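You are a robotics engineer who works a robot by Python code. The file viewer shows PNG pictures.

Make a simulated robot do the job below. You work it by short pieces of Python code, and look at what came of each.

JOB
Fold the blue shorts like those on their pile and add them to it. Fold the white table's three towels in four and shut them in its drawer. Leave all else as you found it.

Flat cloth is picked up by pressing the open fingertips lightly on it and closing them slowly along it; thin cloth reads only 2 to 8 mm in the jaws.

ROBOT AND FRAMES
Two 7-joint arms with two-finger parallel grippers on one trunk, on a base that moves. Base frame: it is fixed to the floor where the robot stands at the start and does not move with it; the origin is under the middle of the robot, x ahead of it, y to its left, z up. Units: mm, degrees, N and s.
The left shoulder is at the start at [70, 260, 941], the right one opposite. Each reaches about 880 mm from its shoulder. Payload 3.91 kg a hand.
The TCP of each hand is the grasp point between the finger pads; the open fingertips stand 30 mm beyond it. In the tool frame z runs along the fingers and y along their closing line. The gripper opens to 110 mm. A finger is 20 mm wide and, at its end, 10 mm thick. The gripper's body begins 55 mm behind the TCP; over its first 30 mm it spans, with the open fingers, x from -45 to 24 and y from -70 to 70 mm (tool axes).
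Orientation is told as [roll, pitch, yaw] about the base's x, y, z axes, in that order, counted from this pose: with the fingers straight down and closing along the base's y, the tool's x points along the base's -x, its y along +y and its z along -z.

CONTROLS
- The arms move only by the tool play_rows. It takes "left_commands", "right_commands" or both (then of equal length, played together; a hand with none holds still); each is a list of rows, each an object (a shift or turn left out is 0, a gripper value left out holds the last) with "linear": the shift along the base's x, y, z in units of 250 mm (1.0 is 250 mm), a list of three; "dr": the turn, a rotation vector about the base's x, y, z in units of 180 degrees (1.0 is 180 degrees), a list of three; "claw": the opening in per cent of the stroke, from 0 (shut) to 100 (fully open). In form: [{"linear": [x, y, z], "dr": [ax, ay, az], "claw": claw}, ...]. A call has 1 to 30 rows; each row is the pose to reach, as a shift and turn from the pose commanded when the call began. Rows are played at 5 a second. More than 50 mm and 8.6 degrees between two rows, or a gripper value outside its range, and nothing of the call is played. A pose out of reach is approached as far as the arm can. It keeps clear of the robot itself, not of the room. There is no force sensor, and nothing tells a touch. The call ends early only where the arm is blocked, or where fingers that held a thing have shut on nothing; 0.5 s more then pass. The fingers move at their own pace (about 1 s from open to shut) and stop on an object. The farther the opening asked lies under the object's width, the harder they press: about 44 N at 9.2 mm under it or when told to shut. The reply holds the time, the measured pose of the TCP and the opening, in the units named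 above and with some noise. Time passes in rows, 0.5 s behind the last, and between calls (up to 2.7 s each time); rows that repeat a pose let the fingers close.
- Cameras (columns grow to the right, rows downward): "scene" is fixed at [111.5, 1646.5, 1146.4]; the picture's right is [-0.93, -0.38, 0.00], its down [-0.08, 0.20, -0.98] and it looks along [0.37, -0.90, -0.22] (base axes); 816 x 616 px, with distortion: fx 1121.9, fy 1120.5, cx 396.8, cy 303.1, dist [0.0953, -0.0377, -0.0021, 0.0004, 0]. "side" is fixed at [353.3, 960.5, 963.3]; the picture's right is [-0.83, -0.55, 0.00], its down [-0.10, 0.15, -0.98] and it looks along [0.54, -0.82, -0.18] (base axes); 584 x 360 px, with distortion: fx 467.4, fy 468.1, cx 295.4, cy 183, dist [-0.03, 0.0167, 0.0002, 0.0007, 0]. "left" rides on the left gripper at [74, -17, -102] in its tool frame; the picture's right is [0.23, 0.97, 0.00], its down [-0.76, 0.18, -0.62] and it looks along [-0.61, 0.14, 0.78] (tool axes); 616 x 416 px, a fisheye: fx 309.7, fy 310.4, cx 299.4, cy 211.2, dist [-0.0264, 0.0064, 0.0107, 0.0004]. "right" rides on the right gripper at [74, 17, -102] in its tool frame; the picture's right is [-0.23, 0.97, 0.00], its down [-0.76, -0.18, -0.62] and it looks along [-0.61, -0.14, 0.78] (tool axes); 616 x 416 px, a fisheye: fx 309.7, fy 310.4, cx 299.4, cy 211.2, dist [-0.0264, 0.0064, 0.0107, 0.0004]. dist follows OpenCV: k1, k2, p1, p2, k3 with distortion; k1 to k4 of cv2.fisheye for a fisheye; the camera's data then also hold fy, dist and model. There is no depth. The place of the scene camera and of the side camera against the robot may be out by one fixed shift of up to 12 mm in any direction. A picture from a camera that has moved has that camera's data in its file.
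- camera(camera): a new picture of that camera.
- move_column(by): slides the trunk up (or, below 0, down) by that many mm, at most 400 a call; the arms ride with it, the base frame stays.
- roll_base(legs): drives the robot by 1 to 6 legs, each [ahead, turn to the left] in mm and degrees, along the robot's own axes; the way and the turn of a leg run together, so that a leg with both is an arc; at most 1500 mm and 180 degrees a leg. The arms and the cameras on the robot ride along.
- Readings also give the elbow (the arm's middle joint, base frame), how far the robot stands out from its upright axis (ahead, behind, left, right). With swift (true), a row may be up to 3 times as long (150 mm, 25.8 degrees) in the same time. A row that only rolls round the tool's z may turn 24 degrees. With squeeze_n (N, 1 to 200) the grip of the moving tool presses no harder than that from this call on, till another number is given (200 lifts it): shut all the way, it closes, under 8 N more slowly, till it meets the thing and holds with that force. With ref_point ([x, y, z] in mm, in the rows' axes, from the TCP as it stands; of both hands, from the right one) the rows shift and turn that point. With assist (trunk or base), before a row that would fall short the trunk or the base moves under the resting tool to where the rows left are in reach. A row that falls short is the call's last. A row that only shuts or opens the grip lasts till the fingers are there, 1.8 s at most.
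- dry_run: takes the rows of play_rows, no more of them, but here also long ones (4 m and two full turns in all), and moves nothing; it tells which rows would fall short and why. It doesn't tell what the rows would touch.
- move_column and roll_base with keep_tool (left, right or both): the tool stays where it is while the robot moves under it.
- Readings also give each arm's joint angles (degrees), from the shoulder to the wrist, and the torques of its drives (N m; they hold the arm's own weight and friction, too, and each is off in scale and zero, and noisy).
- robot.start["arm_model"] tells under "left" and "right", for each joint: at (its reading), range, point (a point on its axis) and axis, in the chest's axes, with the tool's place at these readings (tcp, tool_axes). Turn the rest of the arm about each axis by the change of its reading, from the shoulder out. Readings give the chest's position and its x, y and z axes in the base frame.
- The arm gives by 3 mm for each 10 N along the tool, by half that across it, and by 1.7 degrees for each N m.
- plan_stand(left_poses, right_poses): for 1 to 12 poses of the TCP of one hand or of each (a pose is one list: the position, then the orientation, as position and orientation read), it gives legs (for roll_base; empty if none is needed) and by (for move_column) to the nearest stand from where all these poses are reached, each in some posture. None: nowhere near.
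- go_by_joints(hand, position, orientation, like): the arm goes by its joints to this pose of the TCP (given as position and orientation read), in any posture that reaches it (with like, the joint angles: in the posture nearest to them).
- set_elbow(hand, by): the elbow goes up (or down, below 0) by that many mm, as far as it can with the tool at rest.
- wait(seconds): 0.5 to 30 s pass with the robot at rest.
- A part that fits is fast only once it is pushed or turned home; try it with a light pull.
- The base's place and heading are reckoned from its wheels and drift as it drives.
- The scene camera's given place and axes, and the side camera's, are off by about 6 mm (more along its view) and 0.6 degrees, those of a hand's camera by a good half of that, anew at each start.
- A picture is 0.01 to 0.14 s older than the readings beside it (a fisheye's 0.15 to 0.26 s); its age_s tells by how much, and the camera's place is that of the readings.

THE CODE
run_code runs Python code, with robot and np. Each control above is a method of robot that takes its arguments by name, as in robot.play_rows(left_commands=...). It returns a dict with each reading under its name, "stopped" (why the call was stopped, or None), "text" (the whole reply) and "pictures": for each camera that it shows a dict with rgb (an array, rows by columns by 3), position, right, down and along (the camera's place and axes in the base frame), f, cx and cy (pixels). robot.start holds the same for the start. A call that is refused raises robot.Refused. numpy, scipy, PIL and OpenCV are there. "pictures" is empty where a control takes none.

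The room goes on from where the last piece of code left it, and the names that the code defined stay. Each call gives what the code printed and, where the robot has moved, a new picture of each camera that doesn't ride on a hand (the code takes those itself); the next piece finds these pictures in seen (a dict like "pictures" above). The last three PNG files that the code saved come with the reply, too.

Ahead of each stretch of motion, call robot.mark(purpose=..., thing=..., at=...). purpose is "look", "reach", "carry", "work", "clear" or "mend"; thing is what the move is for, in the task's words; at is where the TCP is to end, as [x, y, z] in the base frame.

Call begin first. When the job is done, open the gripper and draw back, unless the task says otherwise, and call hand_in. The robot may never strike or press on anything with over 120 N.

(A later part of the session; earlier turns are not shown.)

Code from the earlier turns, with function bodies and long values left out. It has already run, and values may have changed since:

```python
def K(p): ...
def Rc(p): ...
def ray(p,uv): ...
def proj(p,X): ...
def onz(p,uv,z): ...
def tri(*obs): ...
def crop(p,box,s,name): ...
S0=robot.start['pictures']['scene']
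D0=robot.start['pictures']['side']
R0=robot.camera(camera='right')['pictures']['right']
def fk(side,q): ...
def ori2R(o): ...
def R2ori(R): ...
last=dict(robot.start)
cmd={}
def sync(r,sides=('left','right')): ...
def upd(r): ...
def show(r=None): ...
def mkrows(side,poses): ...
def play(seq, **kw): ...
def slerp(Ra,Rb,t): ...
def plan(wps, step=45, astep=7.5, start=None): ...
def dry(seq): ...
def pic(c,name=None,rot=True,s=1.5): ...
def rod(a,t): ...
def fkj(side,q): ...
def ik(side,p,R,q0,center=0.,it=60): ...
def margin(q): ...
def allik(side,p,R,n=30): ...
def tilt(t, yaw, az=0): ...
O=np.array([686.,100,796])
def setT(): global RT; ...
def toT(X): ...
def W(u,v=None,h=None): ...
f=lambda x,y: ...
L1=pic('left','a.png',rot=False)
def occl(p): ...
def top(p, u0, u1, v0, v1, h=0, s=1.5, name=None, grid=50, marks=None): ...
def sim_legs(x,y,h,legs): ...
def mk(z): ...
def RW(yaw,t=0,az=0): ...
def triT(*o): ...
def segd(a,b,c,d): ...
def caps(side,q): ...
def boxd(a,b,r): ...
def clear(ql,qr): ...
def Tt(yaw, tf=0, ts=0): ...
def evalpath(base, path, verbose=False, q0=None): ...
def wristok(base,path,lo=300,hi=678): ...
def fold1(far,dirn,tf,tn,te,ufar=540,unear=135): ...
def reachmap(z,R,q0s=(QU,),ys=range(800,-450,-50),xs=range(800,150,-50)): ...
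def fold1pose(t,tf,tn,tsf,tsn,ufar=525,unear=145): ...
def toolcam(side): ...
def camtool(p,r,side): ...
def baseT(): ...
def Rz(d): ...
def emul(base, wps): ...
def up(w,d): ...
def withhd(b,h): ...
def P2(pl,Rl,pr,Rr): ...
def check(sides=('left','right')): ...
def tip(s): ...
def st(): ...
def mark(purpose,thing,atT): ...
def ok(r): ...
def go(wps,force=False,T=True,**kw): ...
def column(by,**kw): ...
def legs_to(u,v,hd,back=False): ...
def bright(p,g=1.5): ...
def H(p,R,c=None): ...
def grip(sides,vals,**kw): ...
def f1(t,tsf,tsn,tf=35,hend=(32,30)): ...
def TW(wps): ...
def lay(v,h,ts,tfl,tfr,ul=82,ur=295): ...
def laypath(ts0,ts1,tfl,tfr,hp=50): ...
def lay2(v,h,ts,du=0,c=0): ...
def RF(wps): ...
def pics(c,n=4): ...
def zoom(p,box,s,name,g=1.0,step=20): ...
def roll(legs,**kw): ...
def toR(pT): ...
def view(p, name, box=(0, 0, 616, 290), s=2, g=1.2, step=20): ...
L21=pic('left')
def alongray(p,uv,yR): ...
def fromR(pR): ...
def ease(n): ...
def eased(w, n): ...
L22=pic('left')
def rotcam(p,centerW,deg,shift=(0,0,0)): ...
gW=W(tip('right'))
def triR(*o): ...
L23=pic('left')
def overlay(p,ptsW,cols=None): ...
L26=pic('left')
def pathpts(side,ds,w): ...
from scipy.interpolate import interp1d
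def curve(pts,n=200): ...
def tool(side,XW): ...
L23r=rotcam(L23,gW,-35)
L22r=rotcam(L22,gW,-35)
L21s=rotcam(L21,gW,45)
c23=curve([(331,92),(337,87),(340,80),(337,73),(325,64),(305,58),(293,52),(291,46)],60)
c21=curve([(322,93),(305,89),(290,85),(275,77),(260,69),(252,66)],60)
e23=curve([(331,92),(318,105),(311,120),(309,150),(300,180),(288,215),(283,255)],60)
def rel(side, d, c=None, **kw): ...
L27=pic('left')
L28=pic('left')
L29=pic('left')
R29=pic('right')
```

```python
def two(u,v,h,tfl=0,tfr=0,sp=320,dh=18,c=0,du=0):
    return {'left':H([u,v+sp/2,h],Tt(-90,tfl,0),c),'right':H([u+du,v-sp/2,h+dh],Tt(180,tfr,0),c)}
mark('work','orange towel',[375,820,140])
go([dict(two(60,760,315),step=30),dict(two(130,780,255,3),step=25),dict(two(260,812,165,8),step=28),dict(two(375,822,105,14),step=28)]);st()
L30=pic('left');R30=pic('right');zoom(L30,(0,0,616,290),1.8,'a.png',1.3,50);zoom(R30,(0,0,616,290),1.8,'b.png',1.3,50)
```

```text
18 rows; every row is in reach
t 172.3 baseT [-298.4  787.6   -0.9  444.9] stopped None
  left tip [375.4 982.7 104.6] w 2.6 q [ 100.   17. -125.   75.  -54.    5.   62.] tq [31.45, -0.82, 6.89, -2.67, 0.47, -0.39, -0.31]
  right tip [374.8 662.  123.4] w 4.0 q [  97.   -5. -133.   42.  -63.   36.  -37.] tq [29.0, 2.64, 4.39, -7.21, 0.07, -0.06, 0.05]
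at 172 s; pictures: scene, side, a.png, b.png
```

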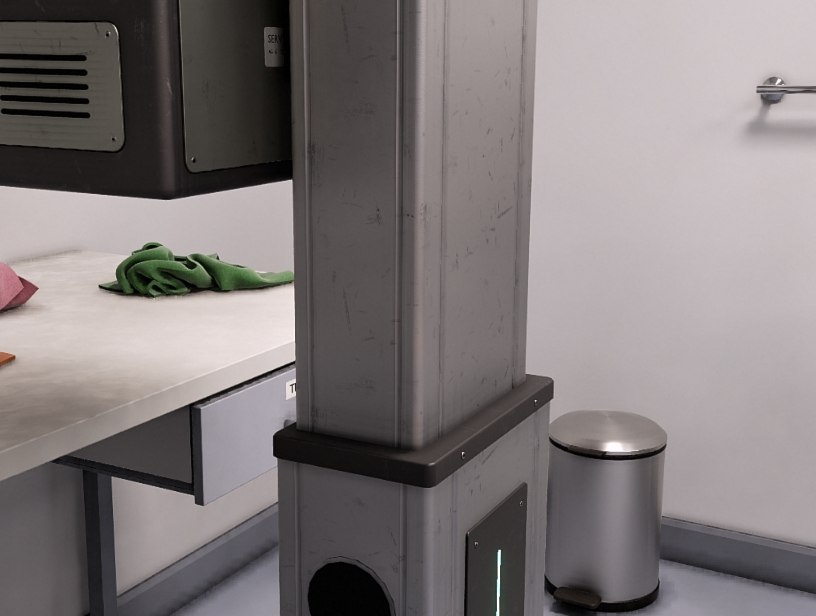

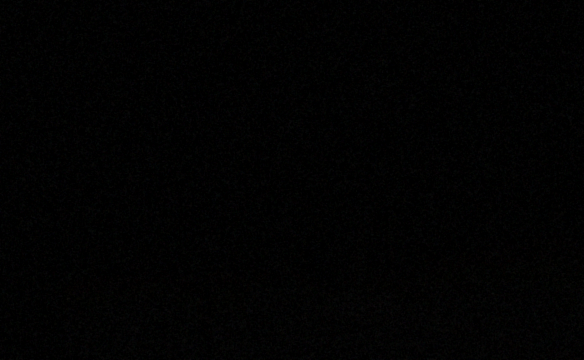

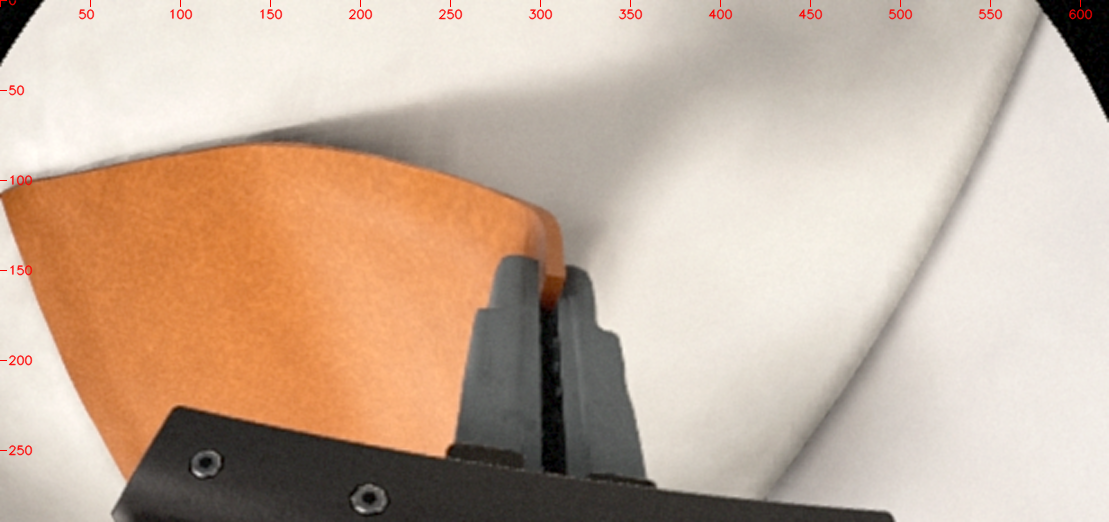

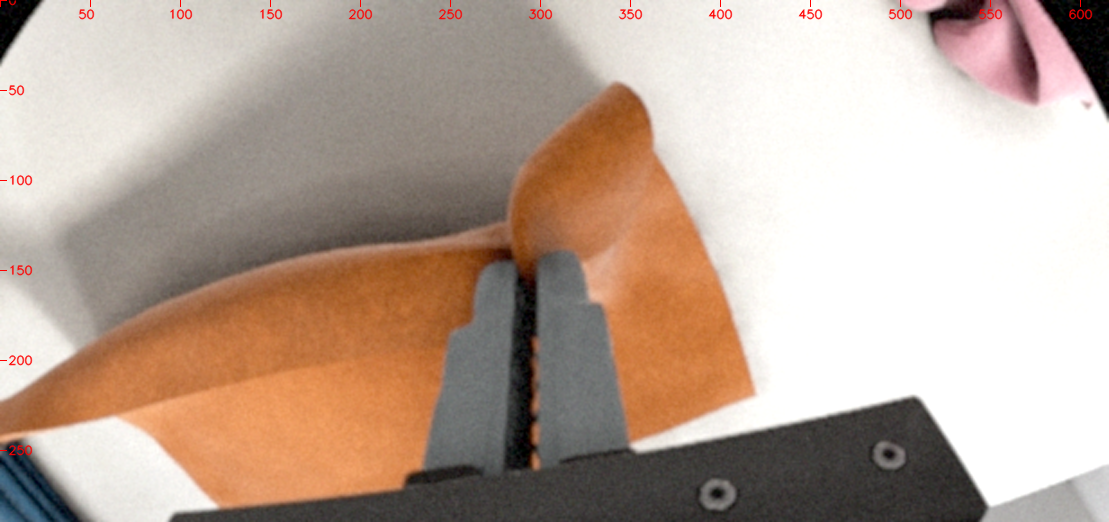

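```python
z=799.5+3
print('left bottom corner & edges',toT(onz(L30,[(1,107),(35,190),(70,266),(70,90),(130,80)],z)))
print('right bottom corner & edges',toT(onz(R30,[(419,219),(350,245),(400,160),(385,125)],z)))
print('left edge from R',toT(onz(R30,[(120,281),(85,243)],z)))
_=top(bright(L30,1.2),50,450,540,1060,3,2,'a.png');_=top(bright(R30,1.2),50,450,540,1060,3,2,'b.png')
```

```text
left bottom corner & edges [[146.3 970.4   3. ]
 [161.8 885.8   3. ]
 [171.3 777.2   3. ]
 [218.2 981.2   3. ]
 [269.2 988.1   3. ]]
right bottom corner & edges [[213.  562.3   3. ]
 [192.9 644.9   3. ]
 [293.3 582.2   3. ]
 [332.3 593.7   3. ]]
left edge from R [[185.  988.1   3. ]
 [267.8 997.3   3. ]]
at 172 s; pictures: a.png, b.png
```

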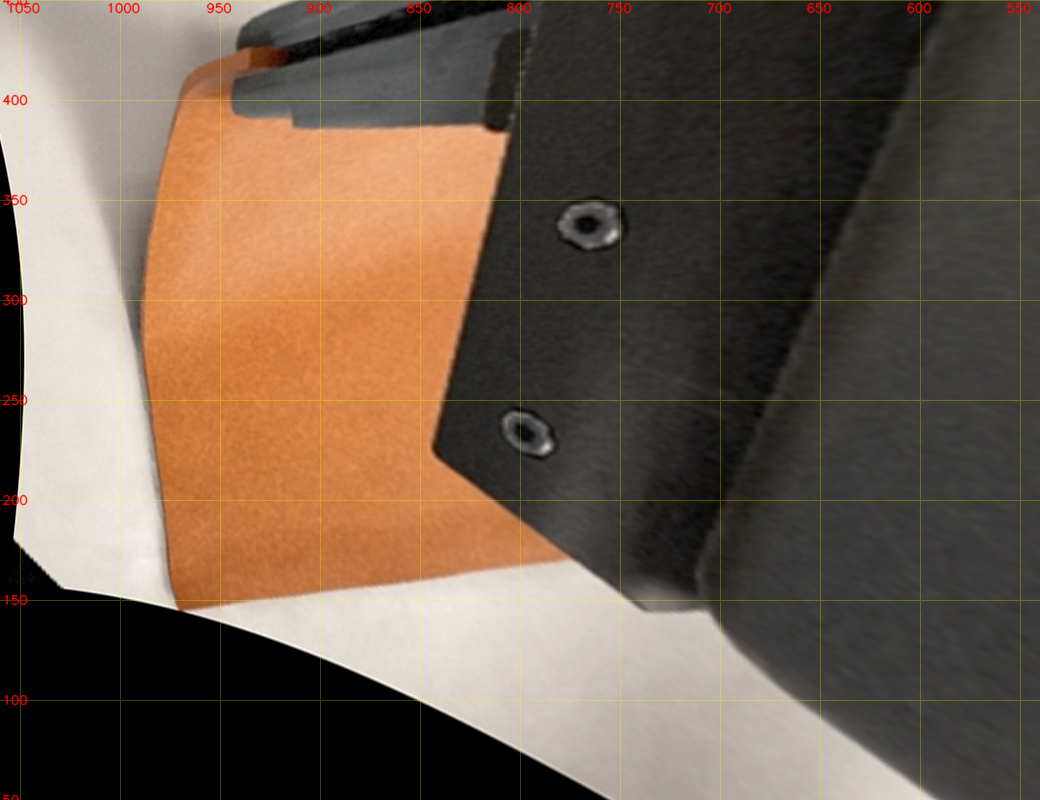

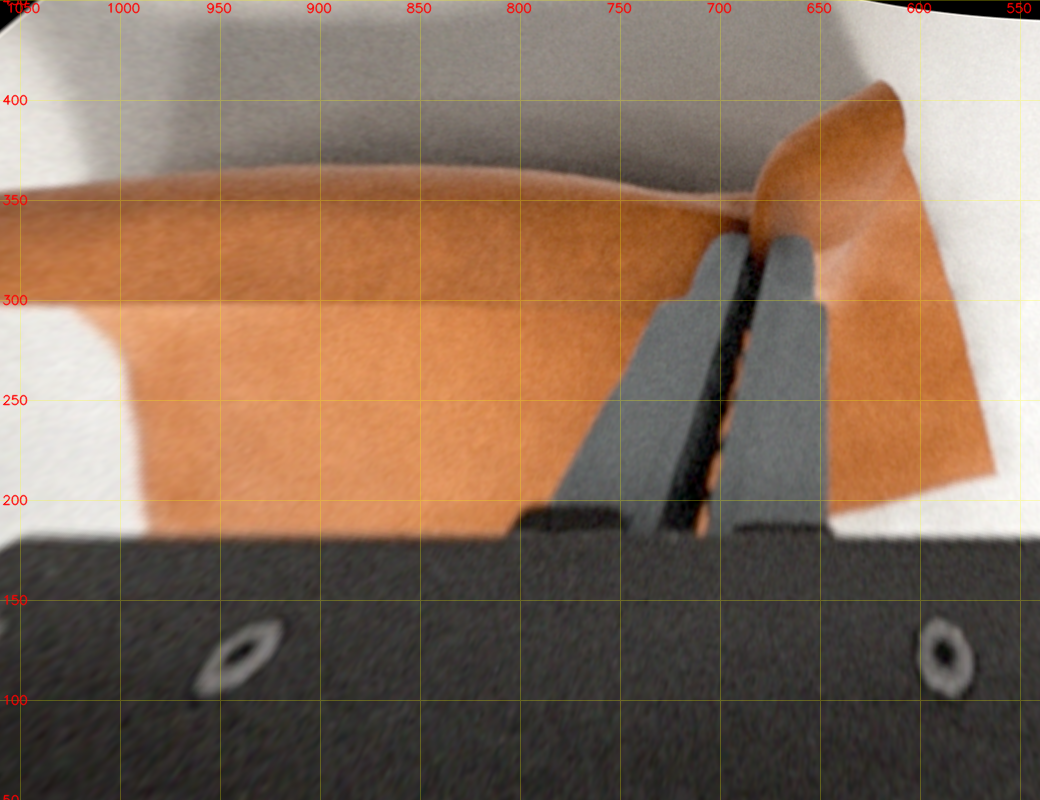

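```python
def two2(pl,pr,a,tfl,tfr=0,c=0):
    return {'left':H(pl,Rz(a)@Tt(-90,tfl,0),c),'right':H(pr,Rz(a)@Tt(180,tfr,0),c)}
mark('work','orange towel',[190,795,45])
go([dict(two2([345,981,122],[375,661,135],4,18),n=2),dict(two2([290,974,118],[330,656,135],8,25),n=3),dict(two2([232,965,78],[265,645,90],9,33),n=3),dict(two2([195,959,38],[222,638,42],9,38),n=3)]);st()
L31=pic('left');R31=pic('right');zoom(L31,(0,0,616,290),1.8,'a.png',1.3,50);zoom(R31,(0,0,616,290),1.8,'b.png',1.3,50)
```

```text
11 rows; every row is in reach
t 175.6 baseT [-298.2  787.3   -0.9  445.5] stopped None
  left tip [195.4 959.6  37.9] w 2.6 q [  91.    4. -136.  122.  -76.  -52.  136.] tq [25.48, -0.2, 5.27, 1.55, -0.95, -0.52, -0.28]
  right tip [222.2 637.7  42.3] w 4.0 q [  94.   14. -122.   93.  -59.    3.  -21.] tq [24.77, 1.5, 7.5, -4.2, 0.01, 0.04, 0.01]
at 176 s; pictures: scene, side, a.png, b.png
```

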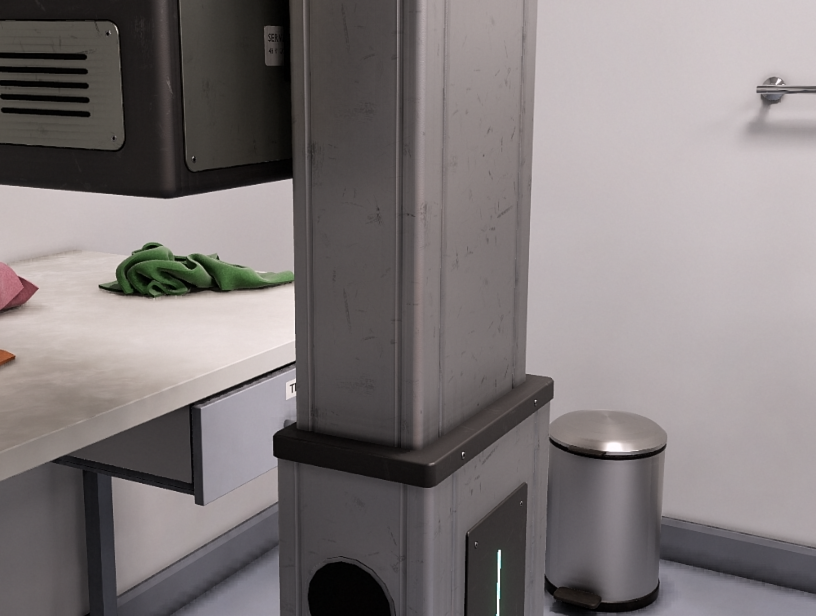

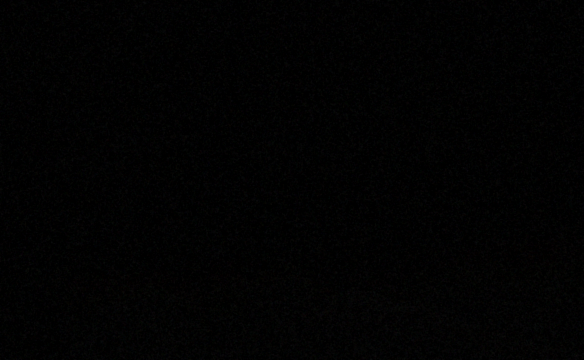

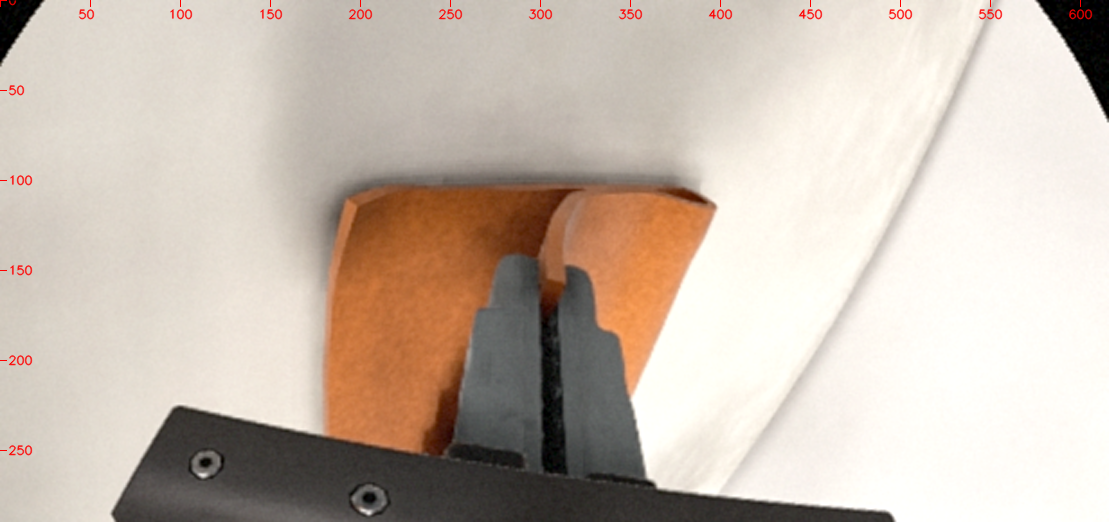

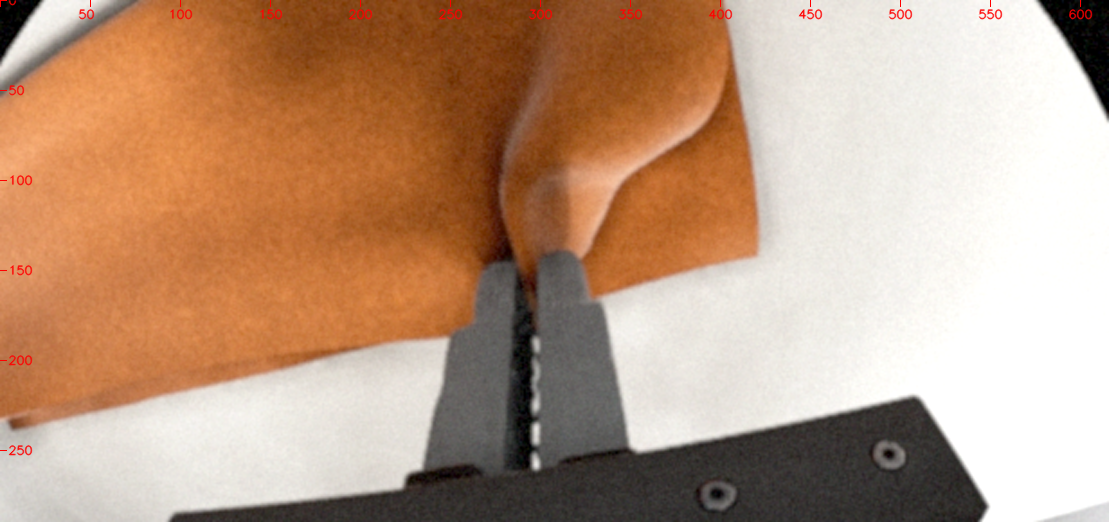

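```python
print('left corner',toT(onz(L31,[(191,111),(182,200),(398,114)],z+1)),'right',toT(onz(R31,[(421,141),(330,166),(255,186),(6,237)],z)))
def two3(pl,pr,a,tfl,tsr,cl=0,cr=0):
    return {'left':H(pl,Rz(a)@Tt(-90,tfl,0),cl),'right':H(pr,Rz(a)@Tt(180,0,tsr),cr)}
go([dict(two3([190,958,32],[214,634,46],9,39,-32),n=4),dict(two3([178,956,15],[202,640,19],9,40,-32),n=3)]);st()
L32=pic('left');R32=pic('right');zoom(L32,(100,0,500,290),2.4,'a.png',1.3,50);zoom(R32,(100,0,500,290),2.4,'b.png',1.3,50)
```

```text
left corner [[149.  970.6   4. ]
 [153.8 919.2   4. ]
 [324.6 988.8   4. ]] right [[213.3 560.3   3. ]
 [197.2 619.8   3. ]
 [185.6 670.2   3. ]
 [148.6 991.2   3. ]]
8 rows; every row is in reach
t 177.7 baseT [-298.1  787.6   -0.9  445.3] stopped None
  left tip [178.2 956.8  15.6] w 2.6 q [  88.   -3. -144.  121.  -79.  -55.  149.] tq [22.89, -1.45, 4.62, 1.57, -1.18, -0.39, -0.18]
  right tip [201.8 639.8  18.8] w 4.0 q [  91.  -13. -136.   81.  -76.    5.   -7.] tq [23.24, 1.91, 5.03, -5.14, -1.11, 0.12, 0.08]
at 178 s; pictures: scene, side, a.png, b.png
```

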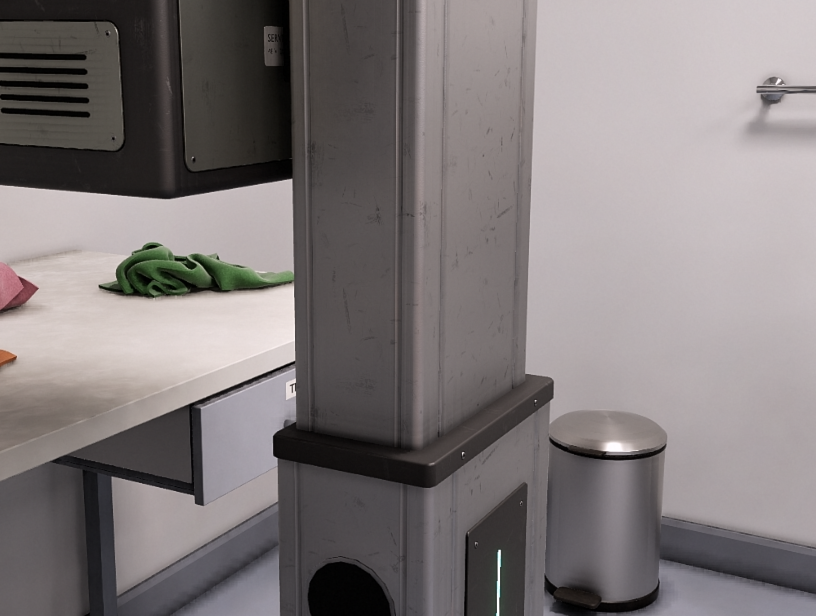

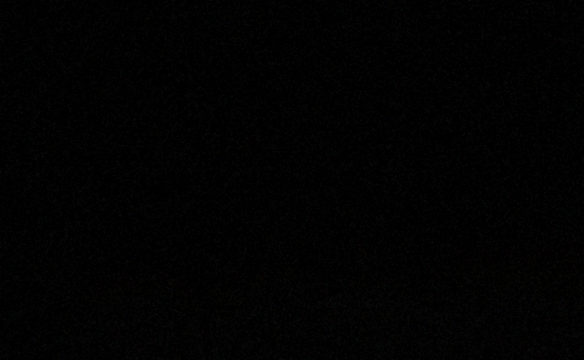

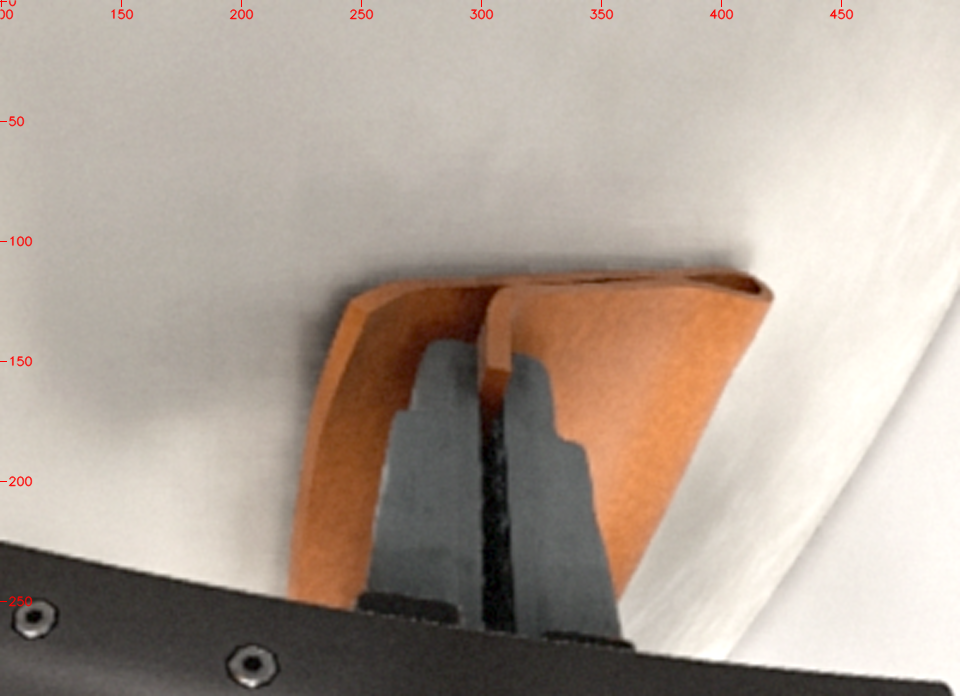

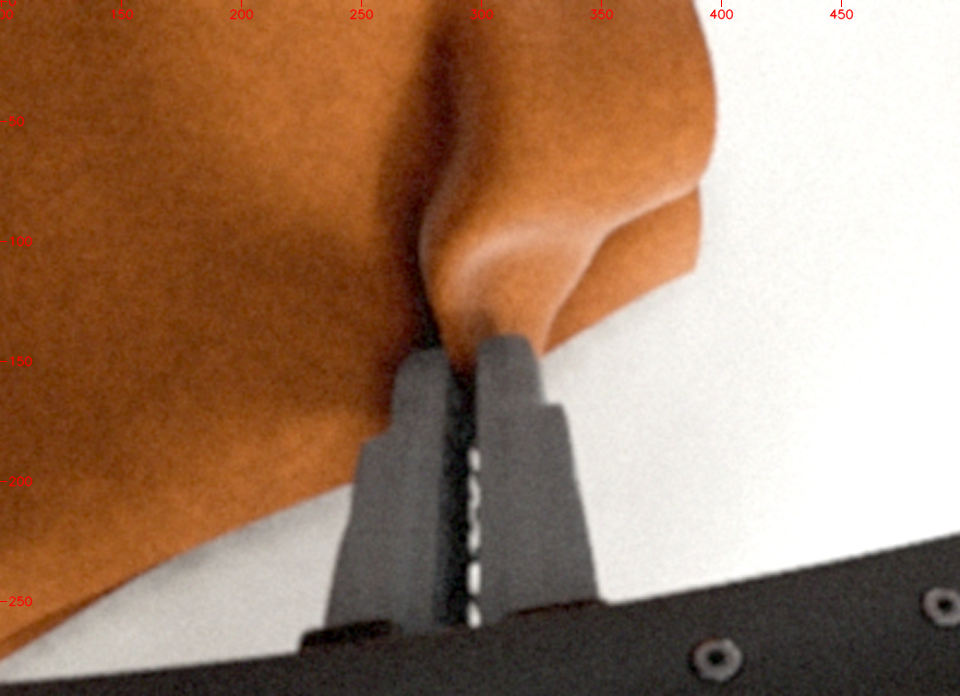

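```python
mark('clear','orange towel',[200,795,200])
go([dict(two3([177,956,18],[202,641,22],9,40,-32,16,22),n=1),dict(two3([148,952,40],[202,660,60],9,42,-28,22,40),n=3),
    {'left':H([200,930,170],Rz(9)@Tt(-90,15,0),60),'right':H([270,660,170],Rz(9)@Tt(180,0,-5),60)}]);st()
L33=pic('left');R33=pic('right')
_=top(bright(L33,1.1),80,450,520,1040,8,2,'a.png');_=top(bright(R33,1.1),80,450,520,1040,8,2,'b.png')
```

```text
8 rows; left hand would fall short: row 3, 4 (row 3: joint 3, 5 at its end (1 is at the shoulder); short by 10.0 mm and 1.0 degrees; another posture of the arm reaches the last pose; with assist the robot looks for a place from which the rows are in reach)
Traceback (most recent call last):
  File "code76", line 3, in <module>
    go([dict(two3([177,956,18],[202,641,22],9,40,-32,16,22),n=1),dict(two3([148,952,40],[202,660,60],9,42,-28,22,40),n=3),
    ~~^^^^^^^^^^^^^^^^^^^^^^^^^^^^^^^^^^^^^^^^^^^^^^^^^^^^^^^^^^^^^^^^^^^^^^^^^^^^^^^^^^^^^^^^^^^^^^^^^^^^^^^^^^^^^^^^^^^^
  File "code28", line 17, in go
    if not ok(r) and not force: raise RuntimeError('not in reach')
                                ^^^^^^^^^^^^^^^^^^^^^^^^^^^^^^^^^^
RuntimeError: not in reach
at 178 s; pictures: scene, side
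```

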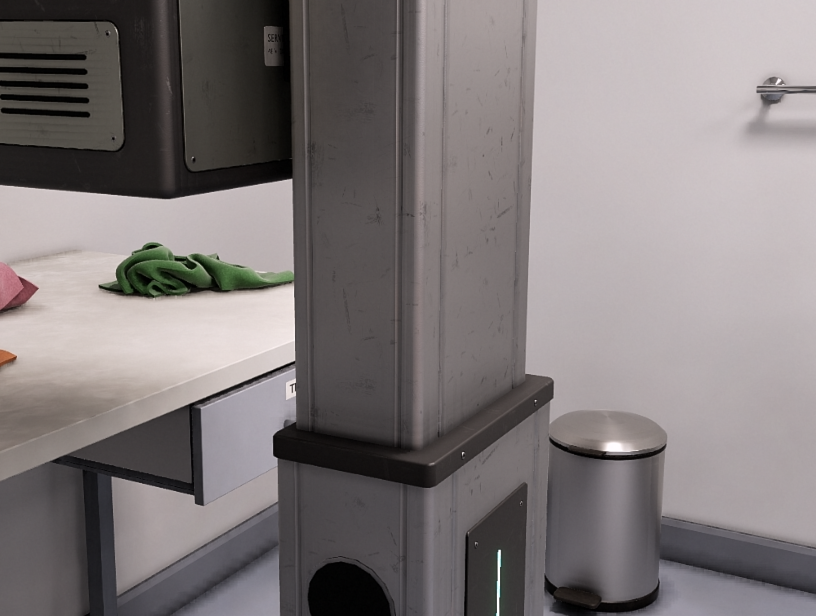

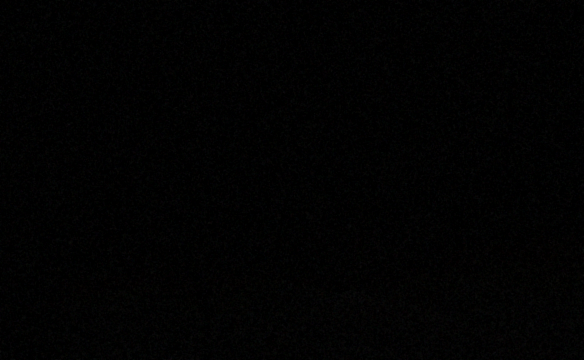

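```python
go([dict(two3([177,956,18],[202,641,22],9,39,-32,16,22),n=1),dict(two3([146,953,38],[202,660,60],9,27,-28,22,40),n=3),
    {'left':H([200,930,170],Rz(9)@Tt(-90,10,0),60),'right':H([270,660,170],Rz(9)@Tt(180,0,-5),60)}]);st()
L33=pic('left');R33=pic('right')
_=top(bright(L33,1.1),80,450,520,1040,8,2,'a.png');_=top(bright(R33,1.1),80,450,520,1040,8,2,'b.png')
```

```text
8 rows; every row is in reach
t 180.4 baseT [-298.2  787.2   -0.9  446. ] stopped None
  left tip [199.8 930.3 170.3] w 66.2 q [ 112.   17. -120.  116.  -63.   -0.  105.] tq [24.93, -0.34, 8.04, -1.19, -0.05, -0.38, -0.29]
  right tip [269.8 659.7 169.9] w 65.6 q [ 108.    6. -121.   85.  -67.   19.  -23.] tq [24.89, 2.3, 6.81, -5.82, -0.13, 0.0, 0.14]
at 180 s; pictures: scene, side, a.png, b.png
```

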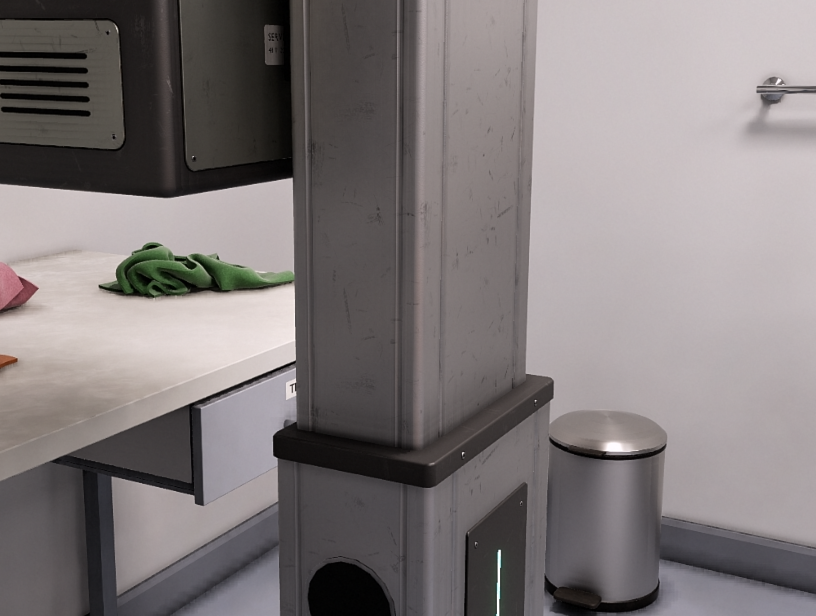

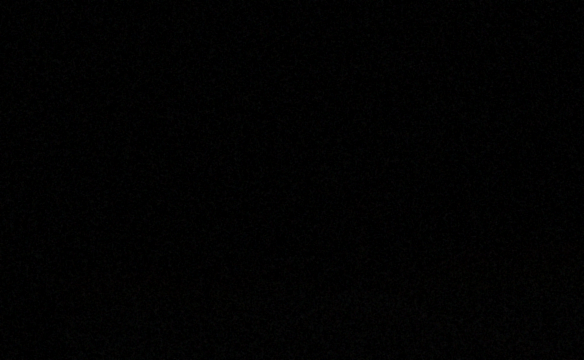

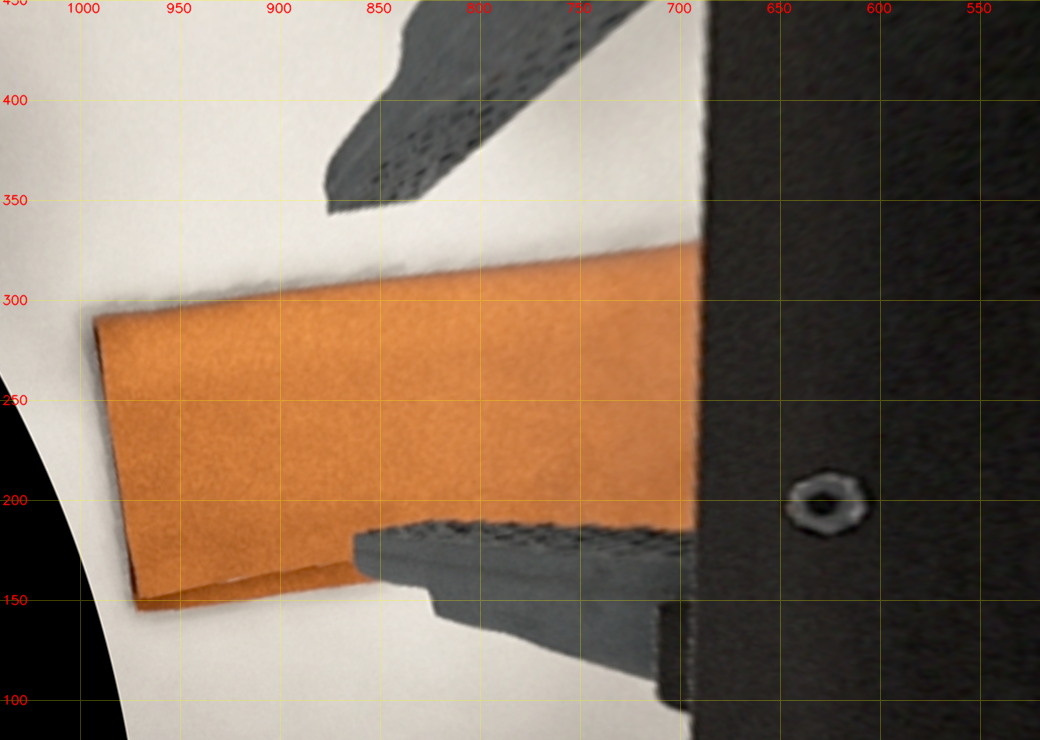

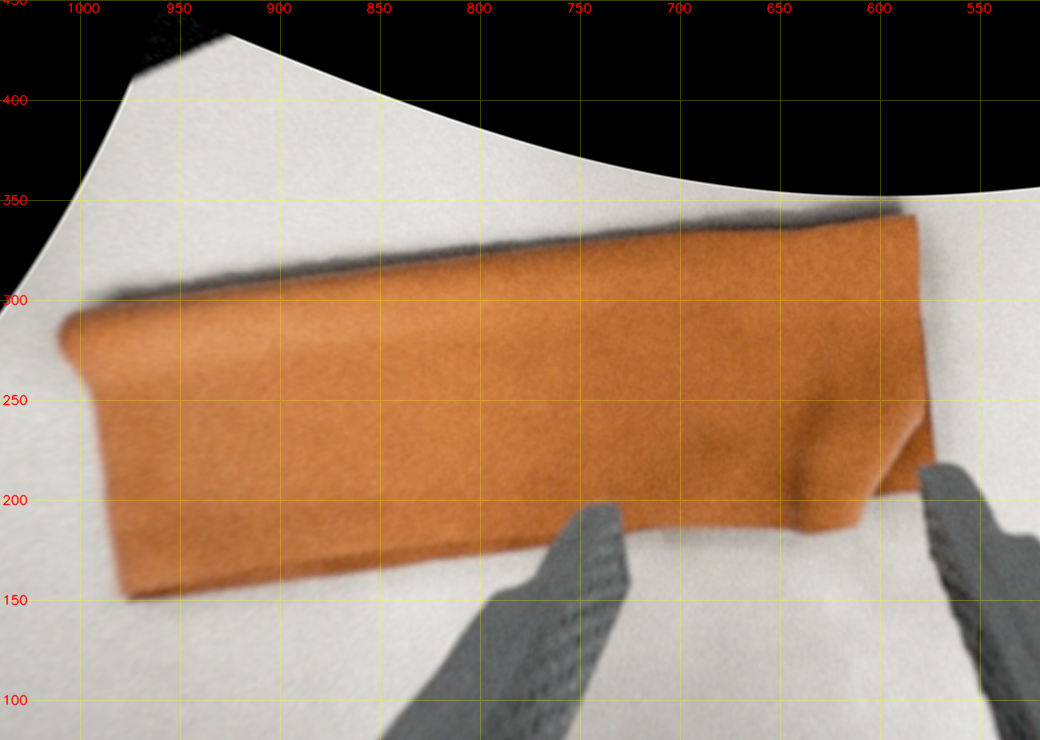

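```python
print('right bend',triT((R0,(557,218.5)),(L1,(608/1.5,50/1.5)),(S0,(367,401))),triT((R0,(557,218.5)),(L1,(608/1.5,50/1.5))))
print('right post',triT((R0,(546.8,237)),(L1,(629/1.5,63/1.5)),(S0,(348,396))))
print('left bend',triT((R0,(608.5,211)),(S0,(311,428)),(D0,(288,290))))
print('left post',triT((R0,(600.5,228)),(S0,(288,425)),(D0,(270,285))))
def onu(p,uv,u):
    o=toT(p['position']);d=RT.T@ray(p,uv);return o+d*(u-o[0])/d[0]
for u in (0,10,20):
    print(u,'front corners',np.array([onu(S0,q,u) for q in [(200,406),(203,505),(404,323),(403,398)]]).round(), 'table edge',onu(S0,(423,291),-12).round(),onu(S0,(424,308),-12).round())
print('now: handle seen from R29',[toT(onz(R29,q,799.5-95)).round() for q in [(431,90),(481,87)]],'table corner',toT(onz(R29,(580,82),799.5)),toT(onz(R29,(400,92),799.5)))
zoom(R29,(400,60,600,120),5,'a.png')
```

```text
right bend (array([ -45.5,  253.8, -105.4]), [0.1, 2.4, 3.3]) (array([ -48.9,  251.4, -103.7]), [0.9, 0.7])
right post (array([ -13.4,  250.2, -104.6]), [1.6, 3.2, 3.0])
left bend (array([-47.2, 382. , -97.1]), [3.0, 7.2, 7.1])
left post (array([-13.7, 383.2, -97.6]), [1.4, 7.2, 6.6])
0 front corners [[   0.  541.  -36.]
 [   0.  542. -152.]
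 [   0.   81.  -41.]
 [   0.   84. -154.]] table edge [-12.  45.   1.] [-12.  42. -25.]
10 front corners [[  10.  529.  -41.]
 [  10.  530. -158.]
 [  10.   63.  -46.]
 [  10.   66. -160.]] table edge [-12.  45.   1.] [-12.  42. -25.]
20 front corners [[  20.  517.  -46.]
 [  20.  518. -165.]
 [  20.   45.  -51.]
 [  20.   48. -167.]] table edge [-12.  45.   1.] [-12.  42. -25.]
now: handle seen from R29 [array([-54., 364., -95.]), array([-60., 232., -95.])] table corner [-27.7 -10.2   0. ] [-15.6 462.5   0. ]
at 180 s; pictures: a.png
```

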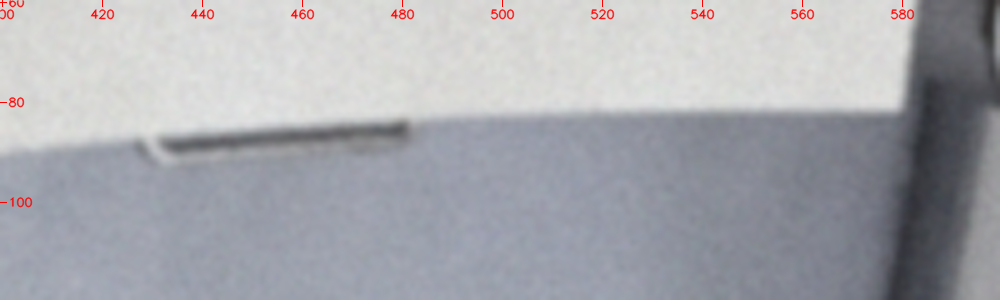

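```python
Onew=W(-27,-10,0);O[:]=Onew;TA=np.radians(-8.6);setT()
print('edge check',toT(onz(R29,[(580,82),(500,85),(400,92),(345,98)],799.5)),toT(onz(L29,[(242,10),(222,130),(211,230)],799.5)),'handle',toT(onz(R29,[(431,90),(481,87)],799.5-102)))
st()
for yaw in (90,-90):
    Rh=Tt(yaw,72,0)
    wps=[{'right':H([60,420,150],Tt(135 if yaw==90 else 225,20),40)},{'right':H([-110,310,-20],Tt(yaw,60),40)},{'right':H([-90,308,-82],Rh,40)},{'right':H([-18,308,-108],Rh,40)},{'right':H([-370,308,-108],Rh,40)}]
    print(yaw,end=' ');dry(plan(TW(wps),step=50,astep=10))
```

```text
edge check [[ -0.7  -0.2   0. ]
 [ -3.2 250.3   0. ]
 [  0.7 472.6   0. ]
 [  4.9 576.    0. ]] [[  4.6 999.6   0. ]
 [  4.2 777.5   0. ]
 [ -0.1 522.8   0. ]] handle [[ -38.3  370.4 -102. ]
 [ -41.4  236.9 -102. ]]
t 180.4 baseT [-289.3  790.8    0.4  446. ] stopped None
  left tip [205.4 945.2 170.3] w 66.2 q [ 112.   17. -120.  116.  -63.   -0.  105.] tq [24.93, -0.34, 8.04, -1.19, -0.05, -0.38, -0.29]
  right tip [281.6 676.3 169.9] w 65.6 q [ 108.    6. -121.   85.  -67.   19.  -23.] tq [24.89, 2.3, 6.81, -5.82, -0.13, 0.0, 0.14]
90 25 rows; right hand would fall short: row 6, 7, 8, 9, 10, 11, 12, 13, 14, 15, 16 (row 6: joint 3, 4 at its end (1 is at the shoulder); short by 26.0 mm and 4.0 degrees; another posture of the arm reaches the last pose; with assist the robot looks for a place from which the rows are in reach)
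-90 25 rows; right hand would fall short: row 6, 7, 8, 9, 10, 11, 12, 13, 14, 15, 16, 17, 18, 19, 20, 21, 22, 23, 24, 25 (row 6: joint 3, 4 at its end (1 is at the shoulder); short by 33.0 mm and 4.0 degrees; another posture of the arm reaches the last pose; with assist the robot looks for a place from which the rows are in reach)
at 180 s; pictures: scene, side
```

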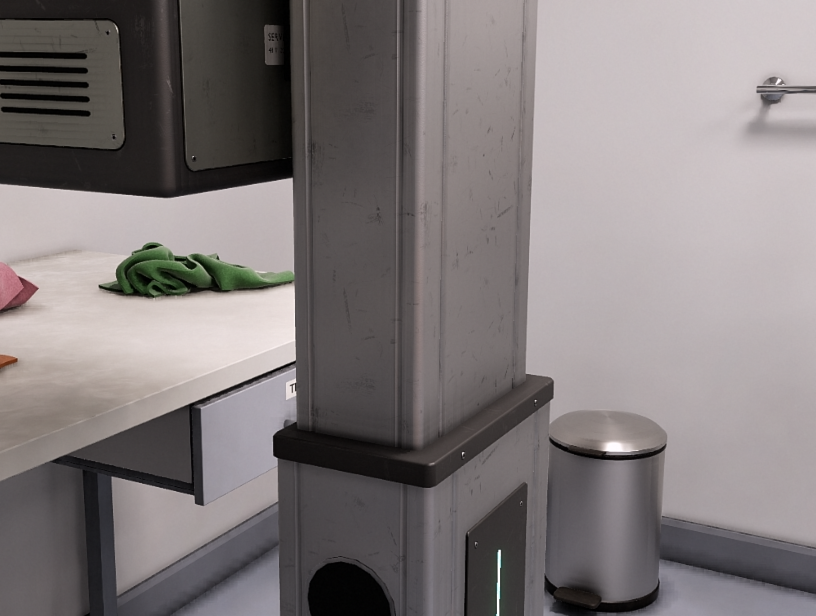

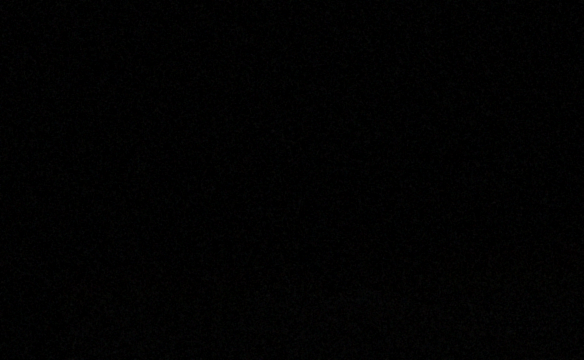

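```python
for yaw,y1,y2 in ((90,135,100),(-90,225,255),(180,180,180)):
  for lean in (72,55):
    Rh=Tt(yaw if yaw!=180 else 270,lean,0)
    wps=[{'right':H([200,330,120],Tt(y1,0),40)},{'right':H([-20,220,60],Tt(y2,15),40)},{'right':H([-95,250,-40],Tt(yaw if yaw!=180 else 240,40),40)},{'right':H([-80,304,-85],Rh,40)},{'right':H([-18,304,-108],Rh,40)},{'right':H([-370,304,-108],Rh,40)}]
    print(yaw,lean,end=' ');dry(plan(TW(wps),step=55,astep=12))
b=baseT()
for yaw in (90,-90):
    Rh=Tt(yaw,72,0)
    for u in (-18,-200,-370):
        sols=allik('right',Rz(-b[2])@(H([u,304,-108],Rh)[0]-[b[0],b[1],b[3]]),Rz(-b[2])@Rh,20)
        print(yaw,u,[(q.round(),el.round()) for q,el in sorted(sols,key=lambda s:-margin(s[0]))[:2]])
```

```text
90 72 27 rows; right hand would fall short: row 16, 17, 18, 19, 20, 21, 22, 23, 24, 25, 26, 27 (row 16: joint 2, 3 at its end (1 is at the shoulder); short by 24.0 mm and 10.0 degrees; another posture of the arm reaches the last pose; with assist the robot looks for a place from which the rows are in reach)
90 55 26 rows; right hand would fall short: row 16, 17, 18, 19, 20, 21, 22, 23, 24, 25, 26 (row 16: joint 2, 3 at its end (1 is at the shoulder); short by 34.0 mm and 7.0 degrees; another posture of the arm reaches the last pose; with assist the robot looks for a place from which the rows are in reach)
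-90 72 27 rows; right hand would fall short: row 13, 14, 15, 16, 17, 18, 19, 20, 21, 22, 23, 24, 25, 26, 27 (row 13: joint 7 at its end (1 is at the shoulder); short by 7.0 mm and 2.0 degrees; another posture of the arm reaches the last pose; with assist the robot looks for a place from which the rows are in reach)
-90 55 26 rows; right hand would fall short: row 13, 14, 15, 16, 17, 18, 19, 20, 21, 22, 23, 24, 25, 26 (row 13: joint 7 at its end (1 is at the shoulder); short by 7.0 mm and 2.0 degrees; another posture of the arm reaches the last pose; with assist the robot looks for a place from which the rows are in reach)
180 72 31 rows; right hand would fall short: row 16, 17, 18, 19, 20, 21, 22, 23, 24, 25, 26, 27, 28, 29, 30 (row 16: joint 3, 7 at its end (1 is at the shoulder); short by 5.0 mm and 2.0 degrees; another posture of the arm reaches the last pose; with assist the robot looks for a place from which the rows are in reach)
180 55 30 rows; right hand would fall short: row 17, 18, 19, 20, 21, 22, 23, 24, 25, 26, 27, 28, 29, 30 (row 17: joint 3, 7 at its end (1 is at the shoulder); short by 5.0 mm and 2.0 degrees; another posture of the arm reaches the last pose; with assist the robot looks for a place from which the rows are in reach)
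90 -18 [(array([-38.,  46., -35.,  85.,  50.,  16., -38.]), array([ -77., -522., -233.])), (array([-45.,  32.,  -4.,  88.,  20.,  24., -54.]), array([-135., -461., -249.]))]
90 -200 [(array([-51.,   7.,  43.,  75., -45.,  44., -93.]), array([-206., -331., -251.])), (array([-51.,   7.,  43.,  75., -45.,  44., -93.]), array([-206., -331., -251.]))]
90 -370 [(array([-49.,  13.,   8.,  30.,  60.,  90., -15.]), array([-189., -350., -263.])), (array([-50.,  13.,   7.,  31.,  59.,  89., -16.]), array([-191., -350., -261.]))]
-90 -18 [(array([-35.,   7.,  43.,  86., -41.,  20.,  95.]), array([-126., -325., -319.])), (array([-28.,   2.,  56.,  84., -57.,  14.,  86.]), array([ -94., -297., -341.]))]
-90 -200 [(array([-51.,  37., -37.,  69.,  69.,  34., 154.]), array([-155., -476., -217.])), (array([-53.,   9.,  38.,  77., -38.,  45.,  91.]), array([-212., -338., -242.]))]
-90 -370 []
at 180 s; pictures: scene, side
```

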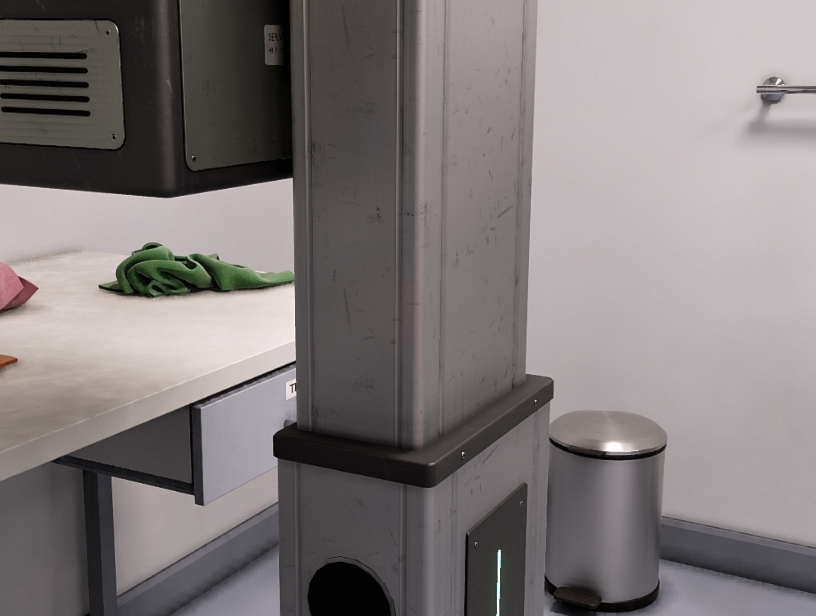

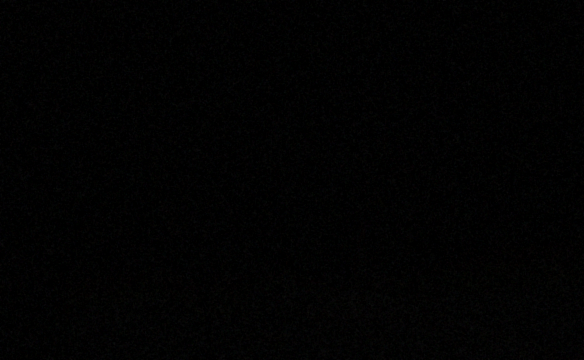

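```python
b=baseT()
for hd in (-35,-50,-65,-80):
  for yaw,lean in ((90,55),(90,70),(270,55)):
    Rh=Tt(yaw,lean,0)
    wps=[{'right':H([-90,304,0],Tt(yaw,lean-20),40)},{'right':H([-70,304,-70],Rh,40)},{'right':H([-25,304,-110],Rh,40)},{'right':H([-370,304,-110],Rh,40)}]
    r=robot.dry_run(right_commands=mkrows('right',plan(emul(withhd(b,hd),wps),step=55,astep=12)['right'][:30]));print(hd,yaw,lean,r['text'][:150])
for hd in (0,-20,-35):
    wps=[{'right':H([100,450,220],Tt(180),0)},{'right':H([-120,200,150],Tt(180),0)},{'right':H([-120,430,-110],Tt(180,0,-25),0)}]
    r=robot.dry_run(right_commands=mkrows('right',plan(emul(withhd(b,hd),wps),step=55,astep=12)['right'][:30]));print('in drawer',hd,r['text'][:150])
```

```text
-35 90 55 every row is in reach
-35 90 70 every row is in reach
-35 270 55 right hand would fall short: row 10, 11, 12, 13, 14, 15, 16, 17, 18, 19, 20, 21 (row 10: joint 3, 7 at its end (1 is at the shoulder); short by 15.0 m
-50 90 55 every row is in reach
-50 90 70 every row is in reach
-50 270 55 right hand would fall short: row 12, 13, 14, 15, 16, 17, 18, 19, 20, 21, 22 (row 12: joint 3, 7 at its end (1 is at the shoulder); short by 37.0 mm an
-65 90 55 every row is in reach
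-65 90 70 every row is in reach
-65 270 55 right hand would fall short: row 14, 15, 16, 17, 18, 19, 20, 21, 22, 23, 24 (row 14: joint 3, 7 at its end (1 is at the shoulder); short by 16.0 mm an
-80 90 55 every row is in reach
-80 90 70 every row is in reach
-80 270 55 right hand would fall short: row 16, 17, 18, 19, 20, 21, 22, 23, 24, 25 (row 16: joint 3, 7 at its end (1 is at the shoulder); short by 38.0 mm and 12
in drawer 0 right hand would fall short: row 10, 11, 12, 13, 14, 15, 16, 17, 18, 19, 20 (row 10: joint 3, 4, 5 at its end (1 is at the shoulder); short by 44.0 mm
in drawer -20 every row is in reach
in drawer -35 every row is in reach
at 180 s; pictures: scene, side
```

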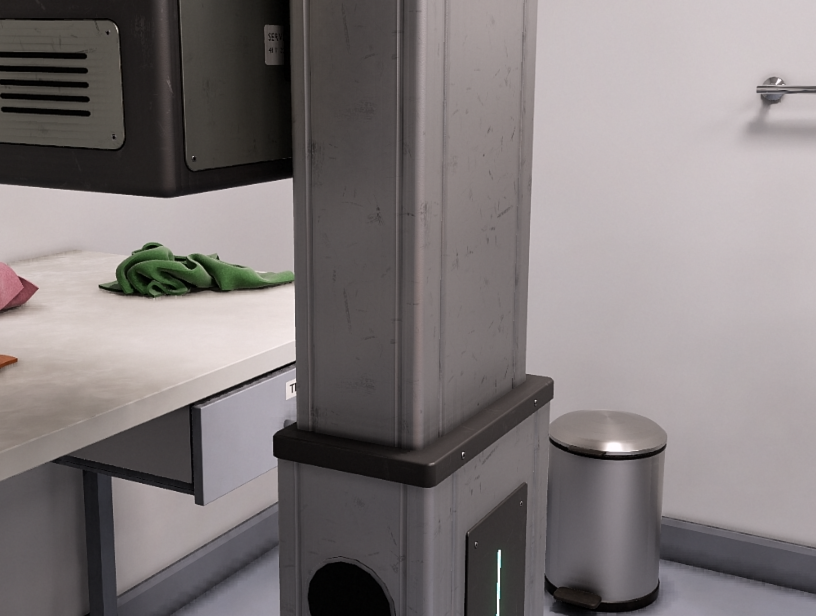

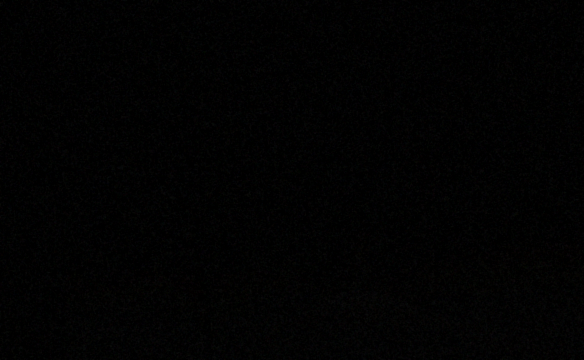

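```python
R9=Rz(9)@Tt(180)
mark('reach','orange towel',[256,794,34])
go([{'left':H([240,860,150],Rz(9)@Tt(-135,5),62),'right':H([240,560,200],Tt(175,0,10),45)},{'left':H([256,794,60],R9,64),'right':H([180,480,220],Tt(165,0,20),40)}])
L34=pic('left');_=top(bright(L34,1.1),130,400,560,1030,8,2.2,'a.png',marks=[(256,794)])
```

```text
14 rows; every row is in reach
at 185 s; pictures: scene, side, a.png
```

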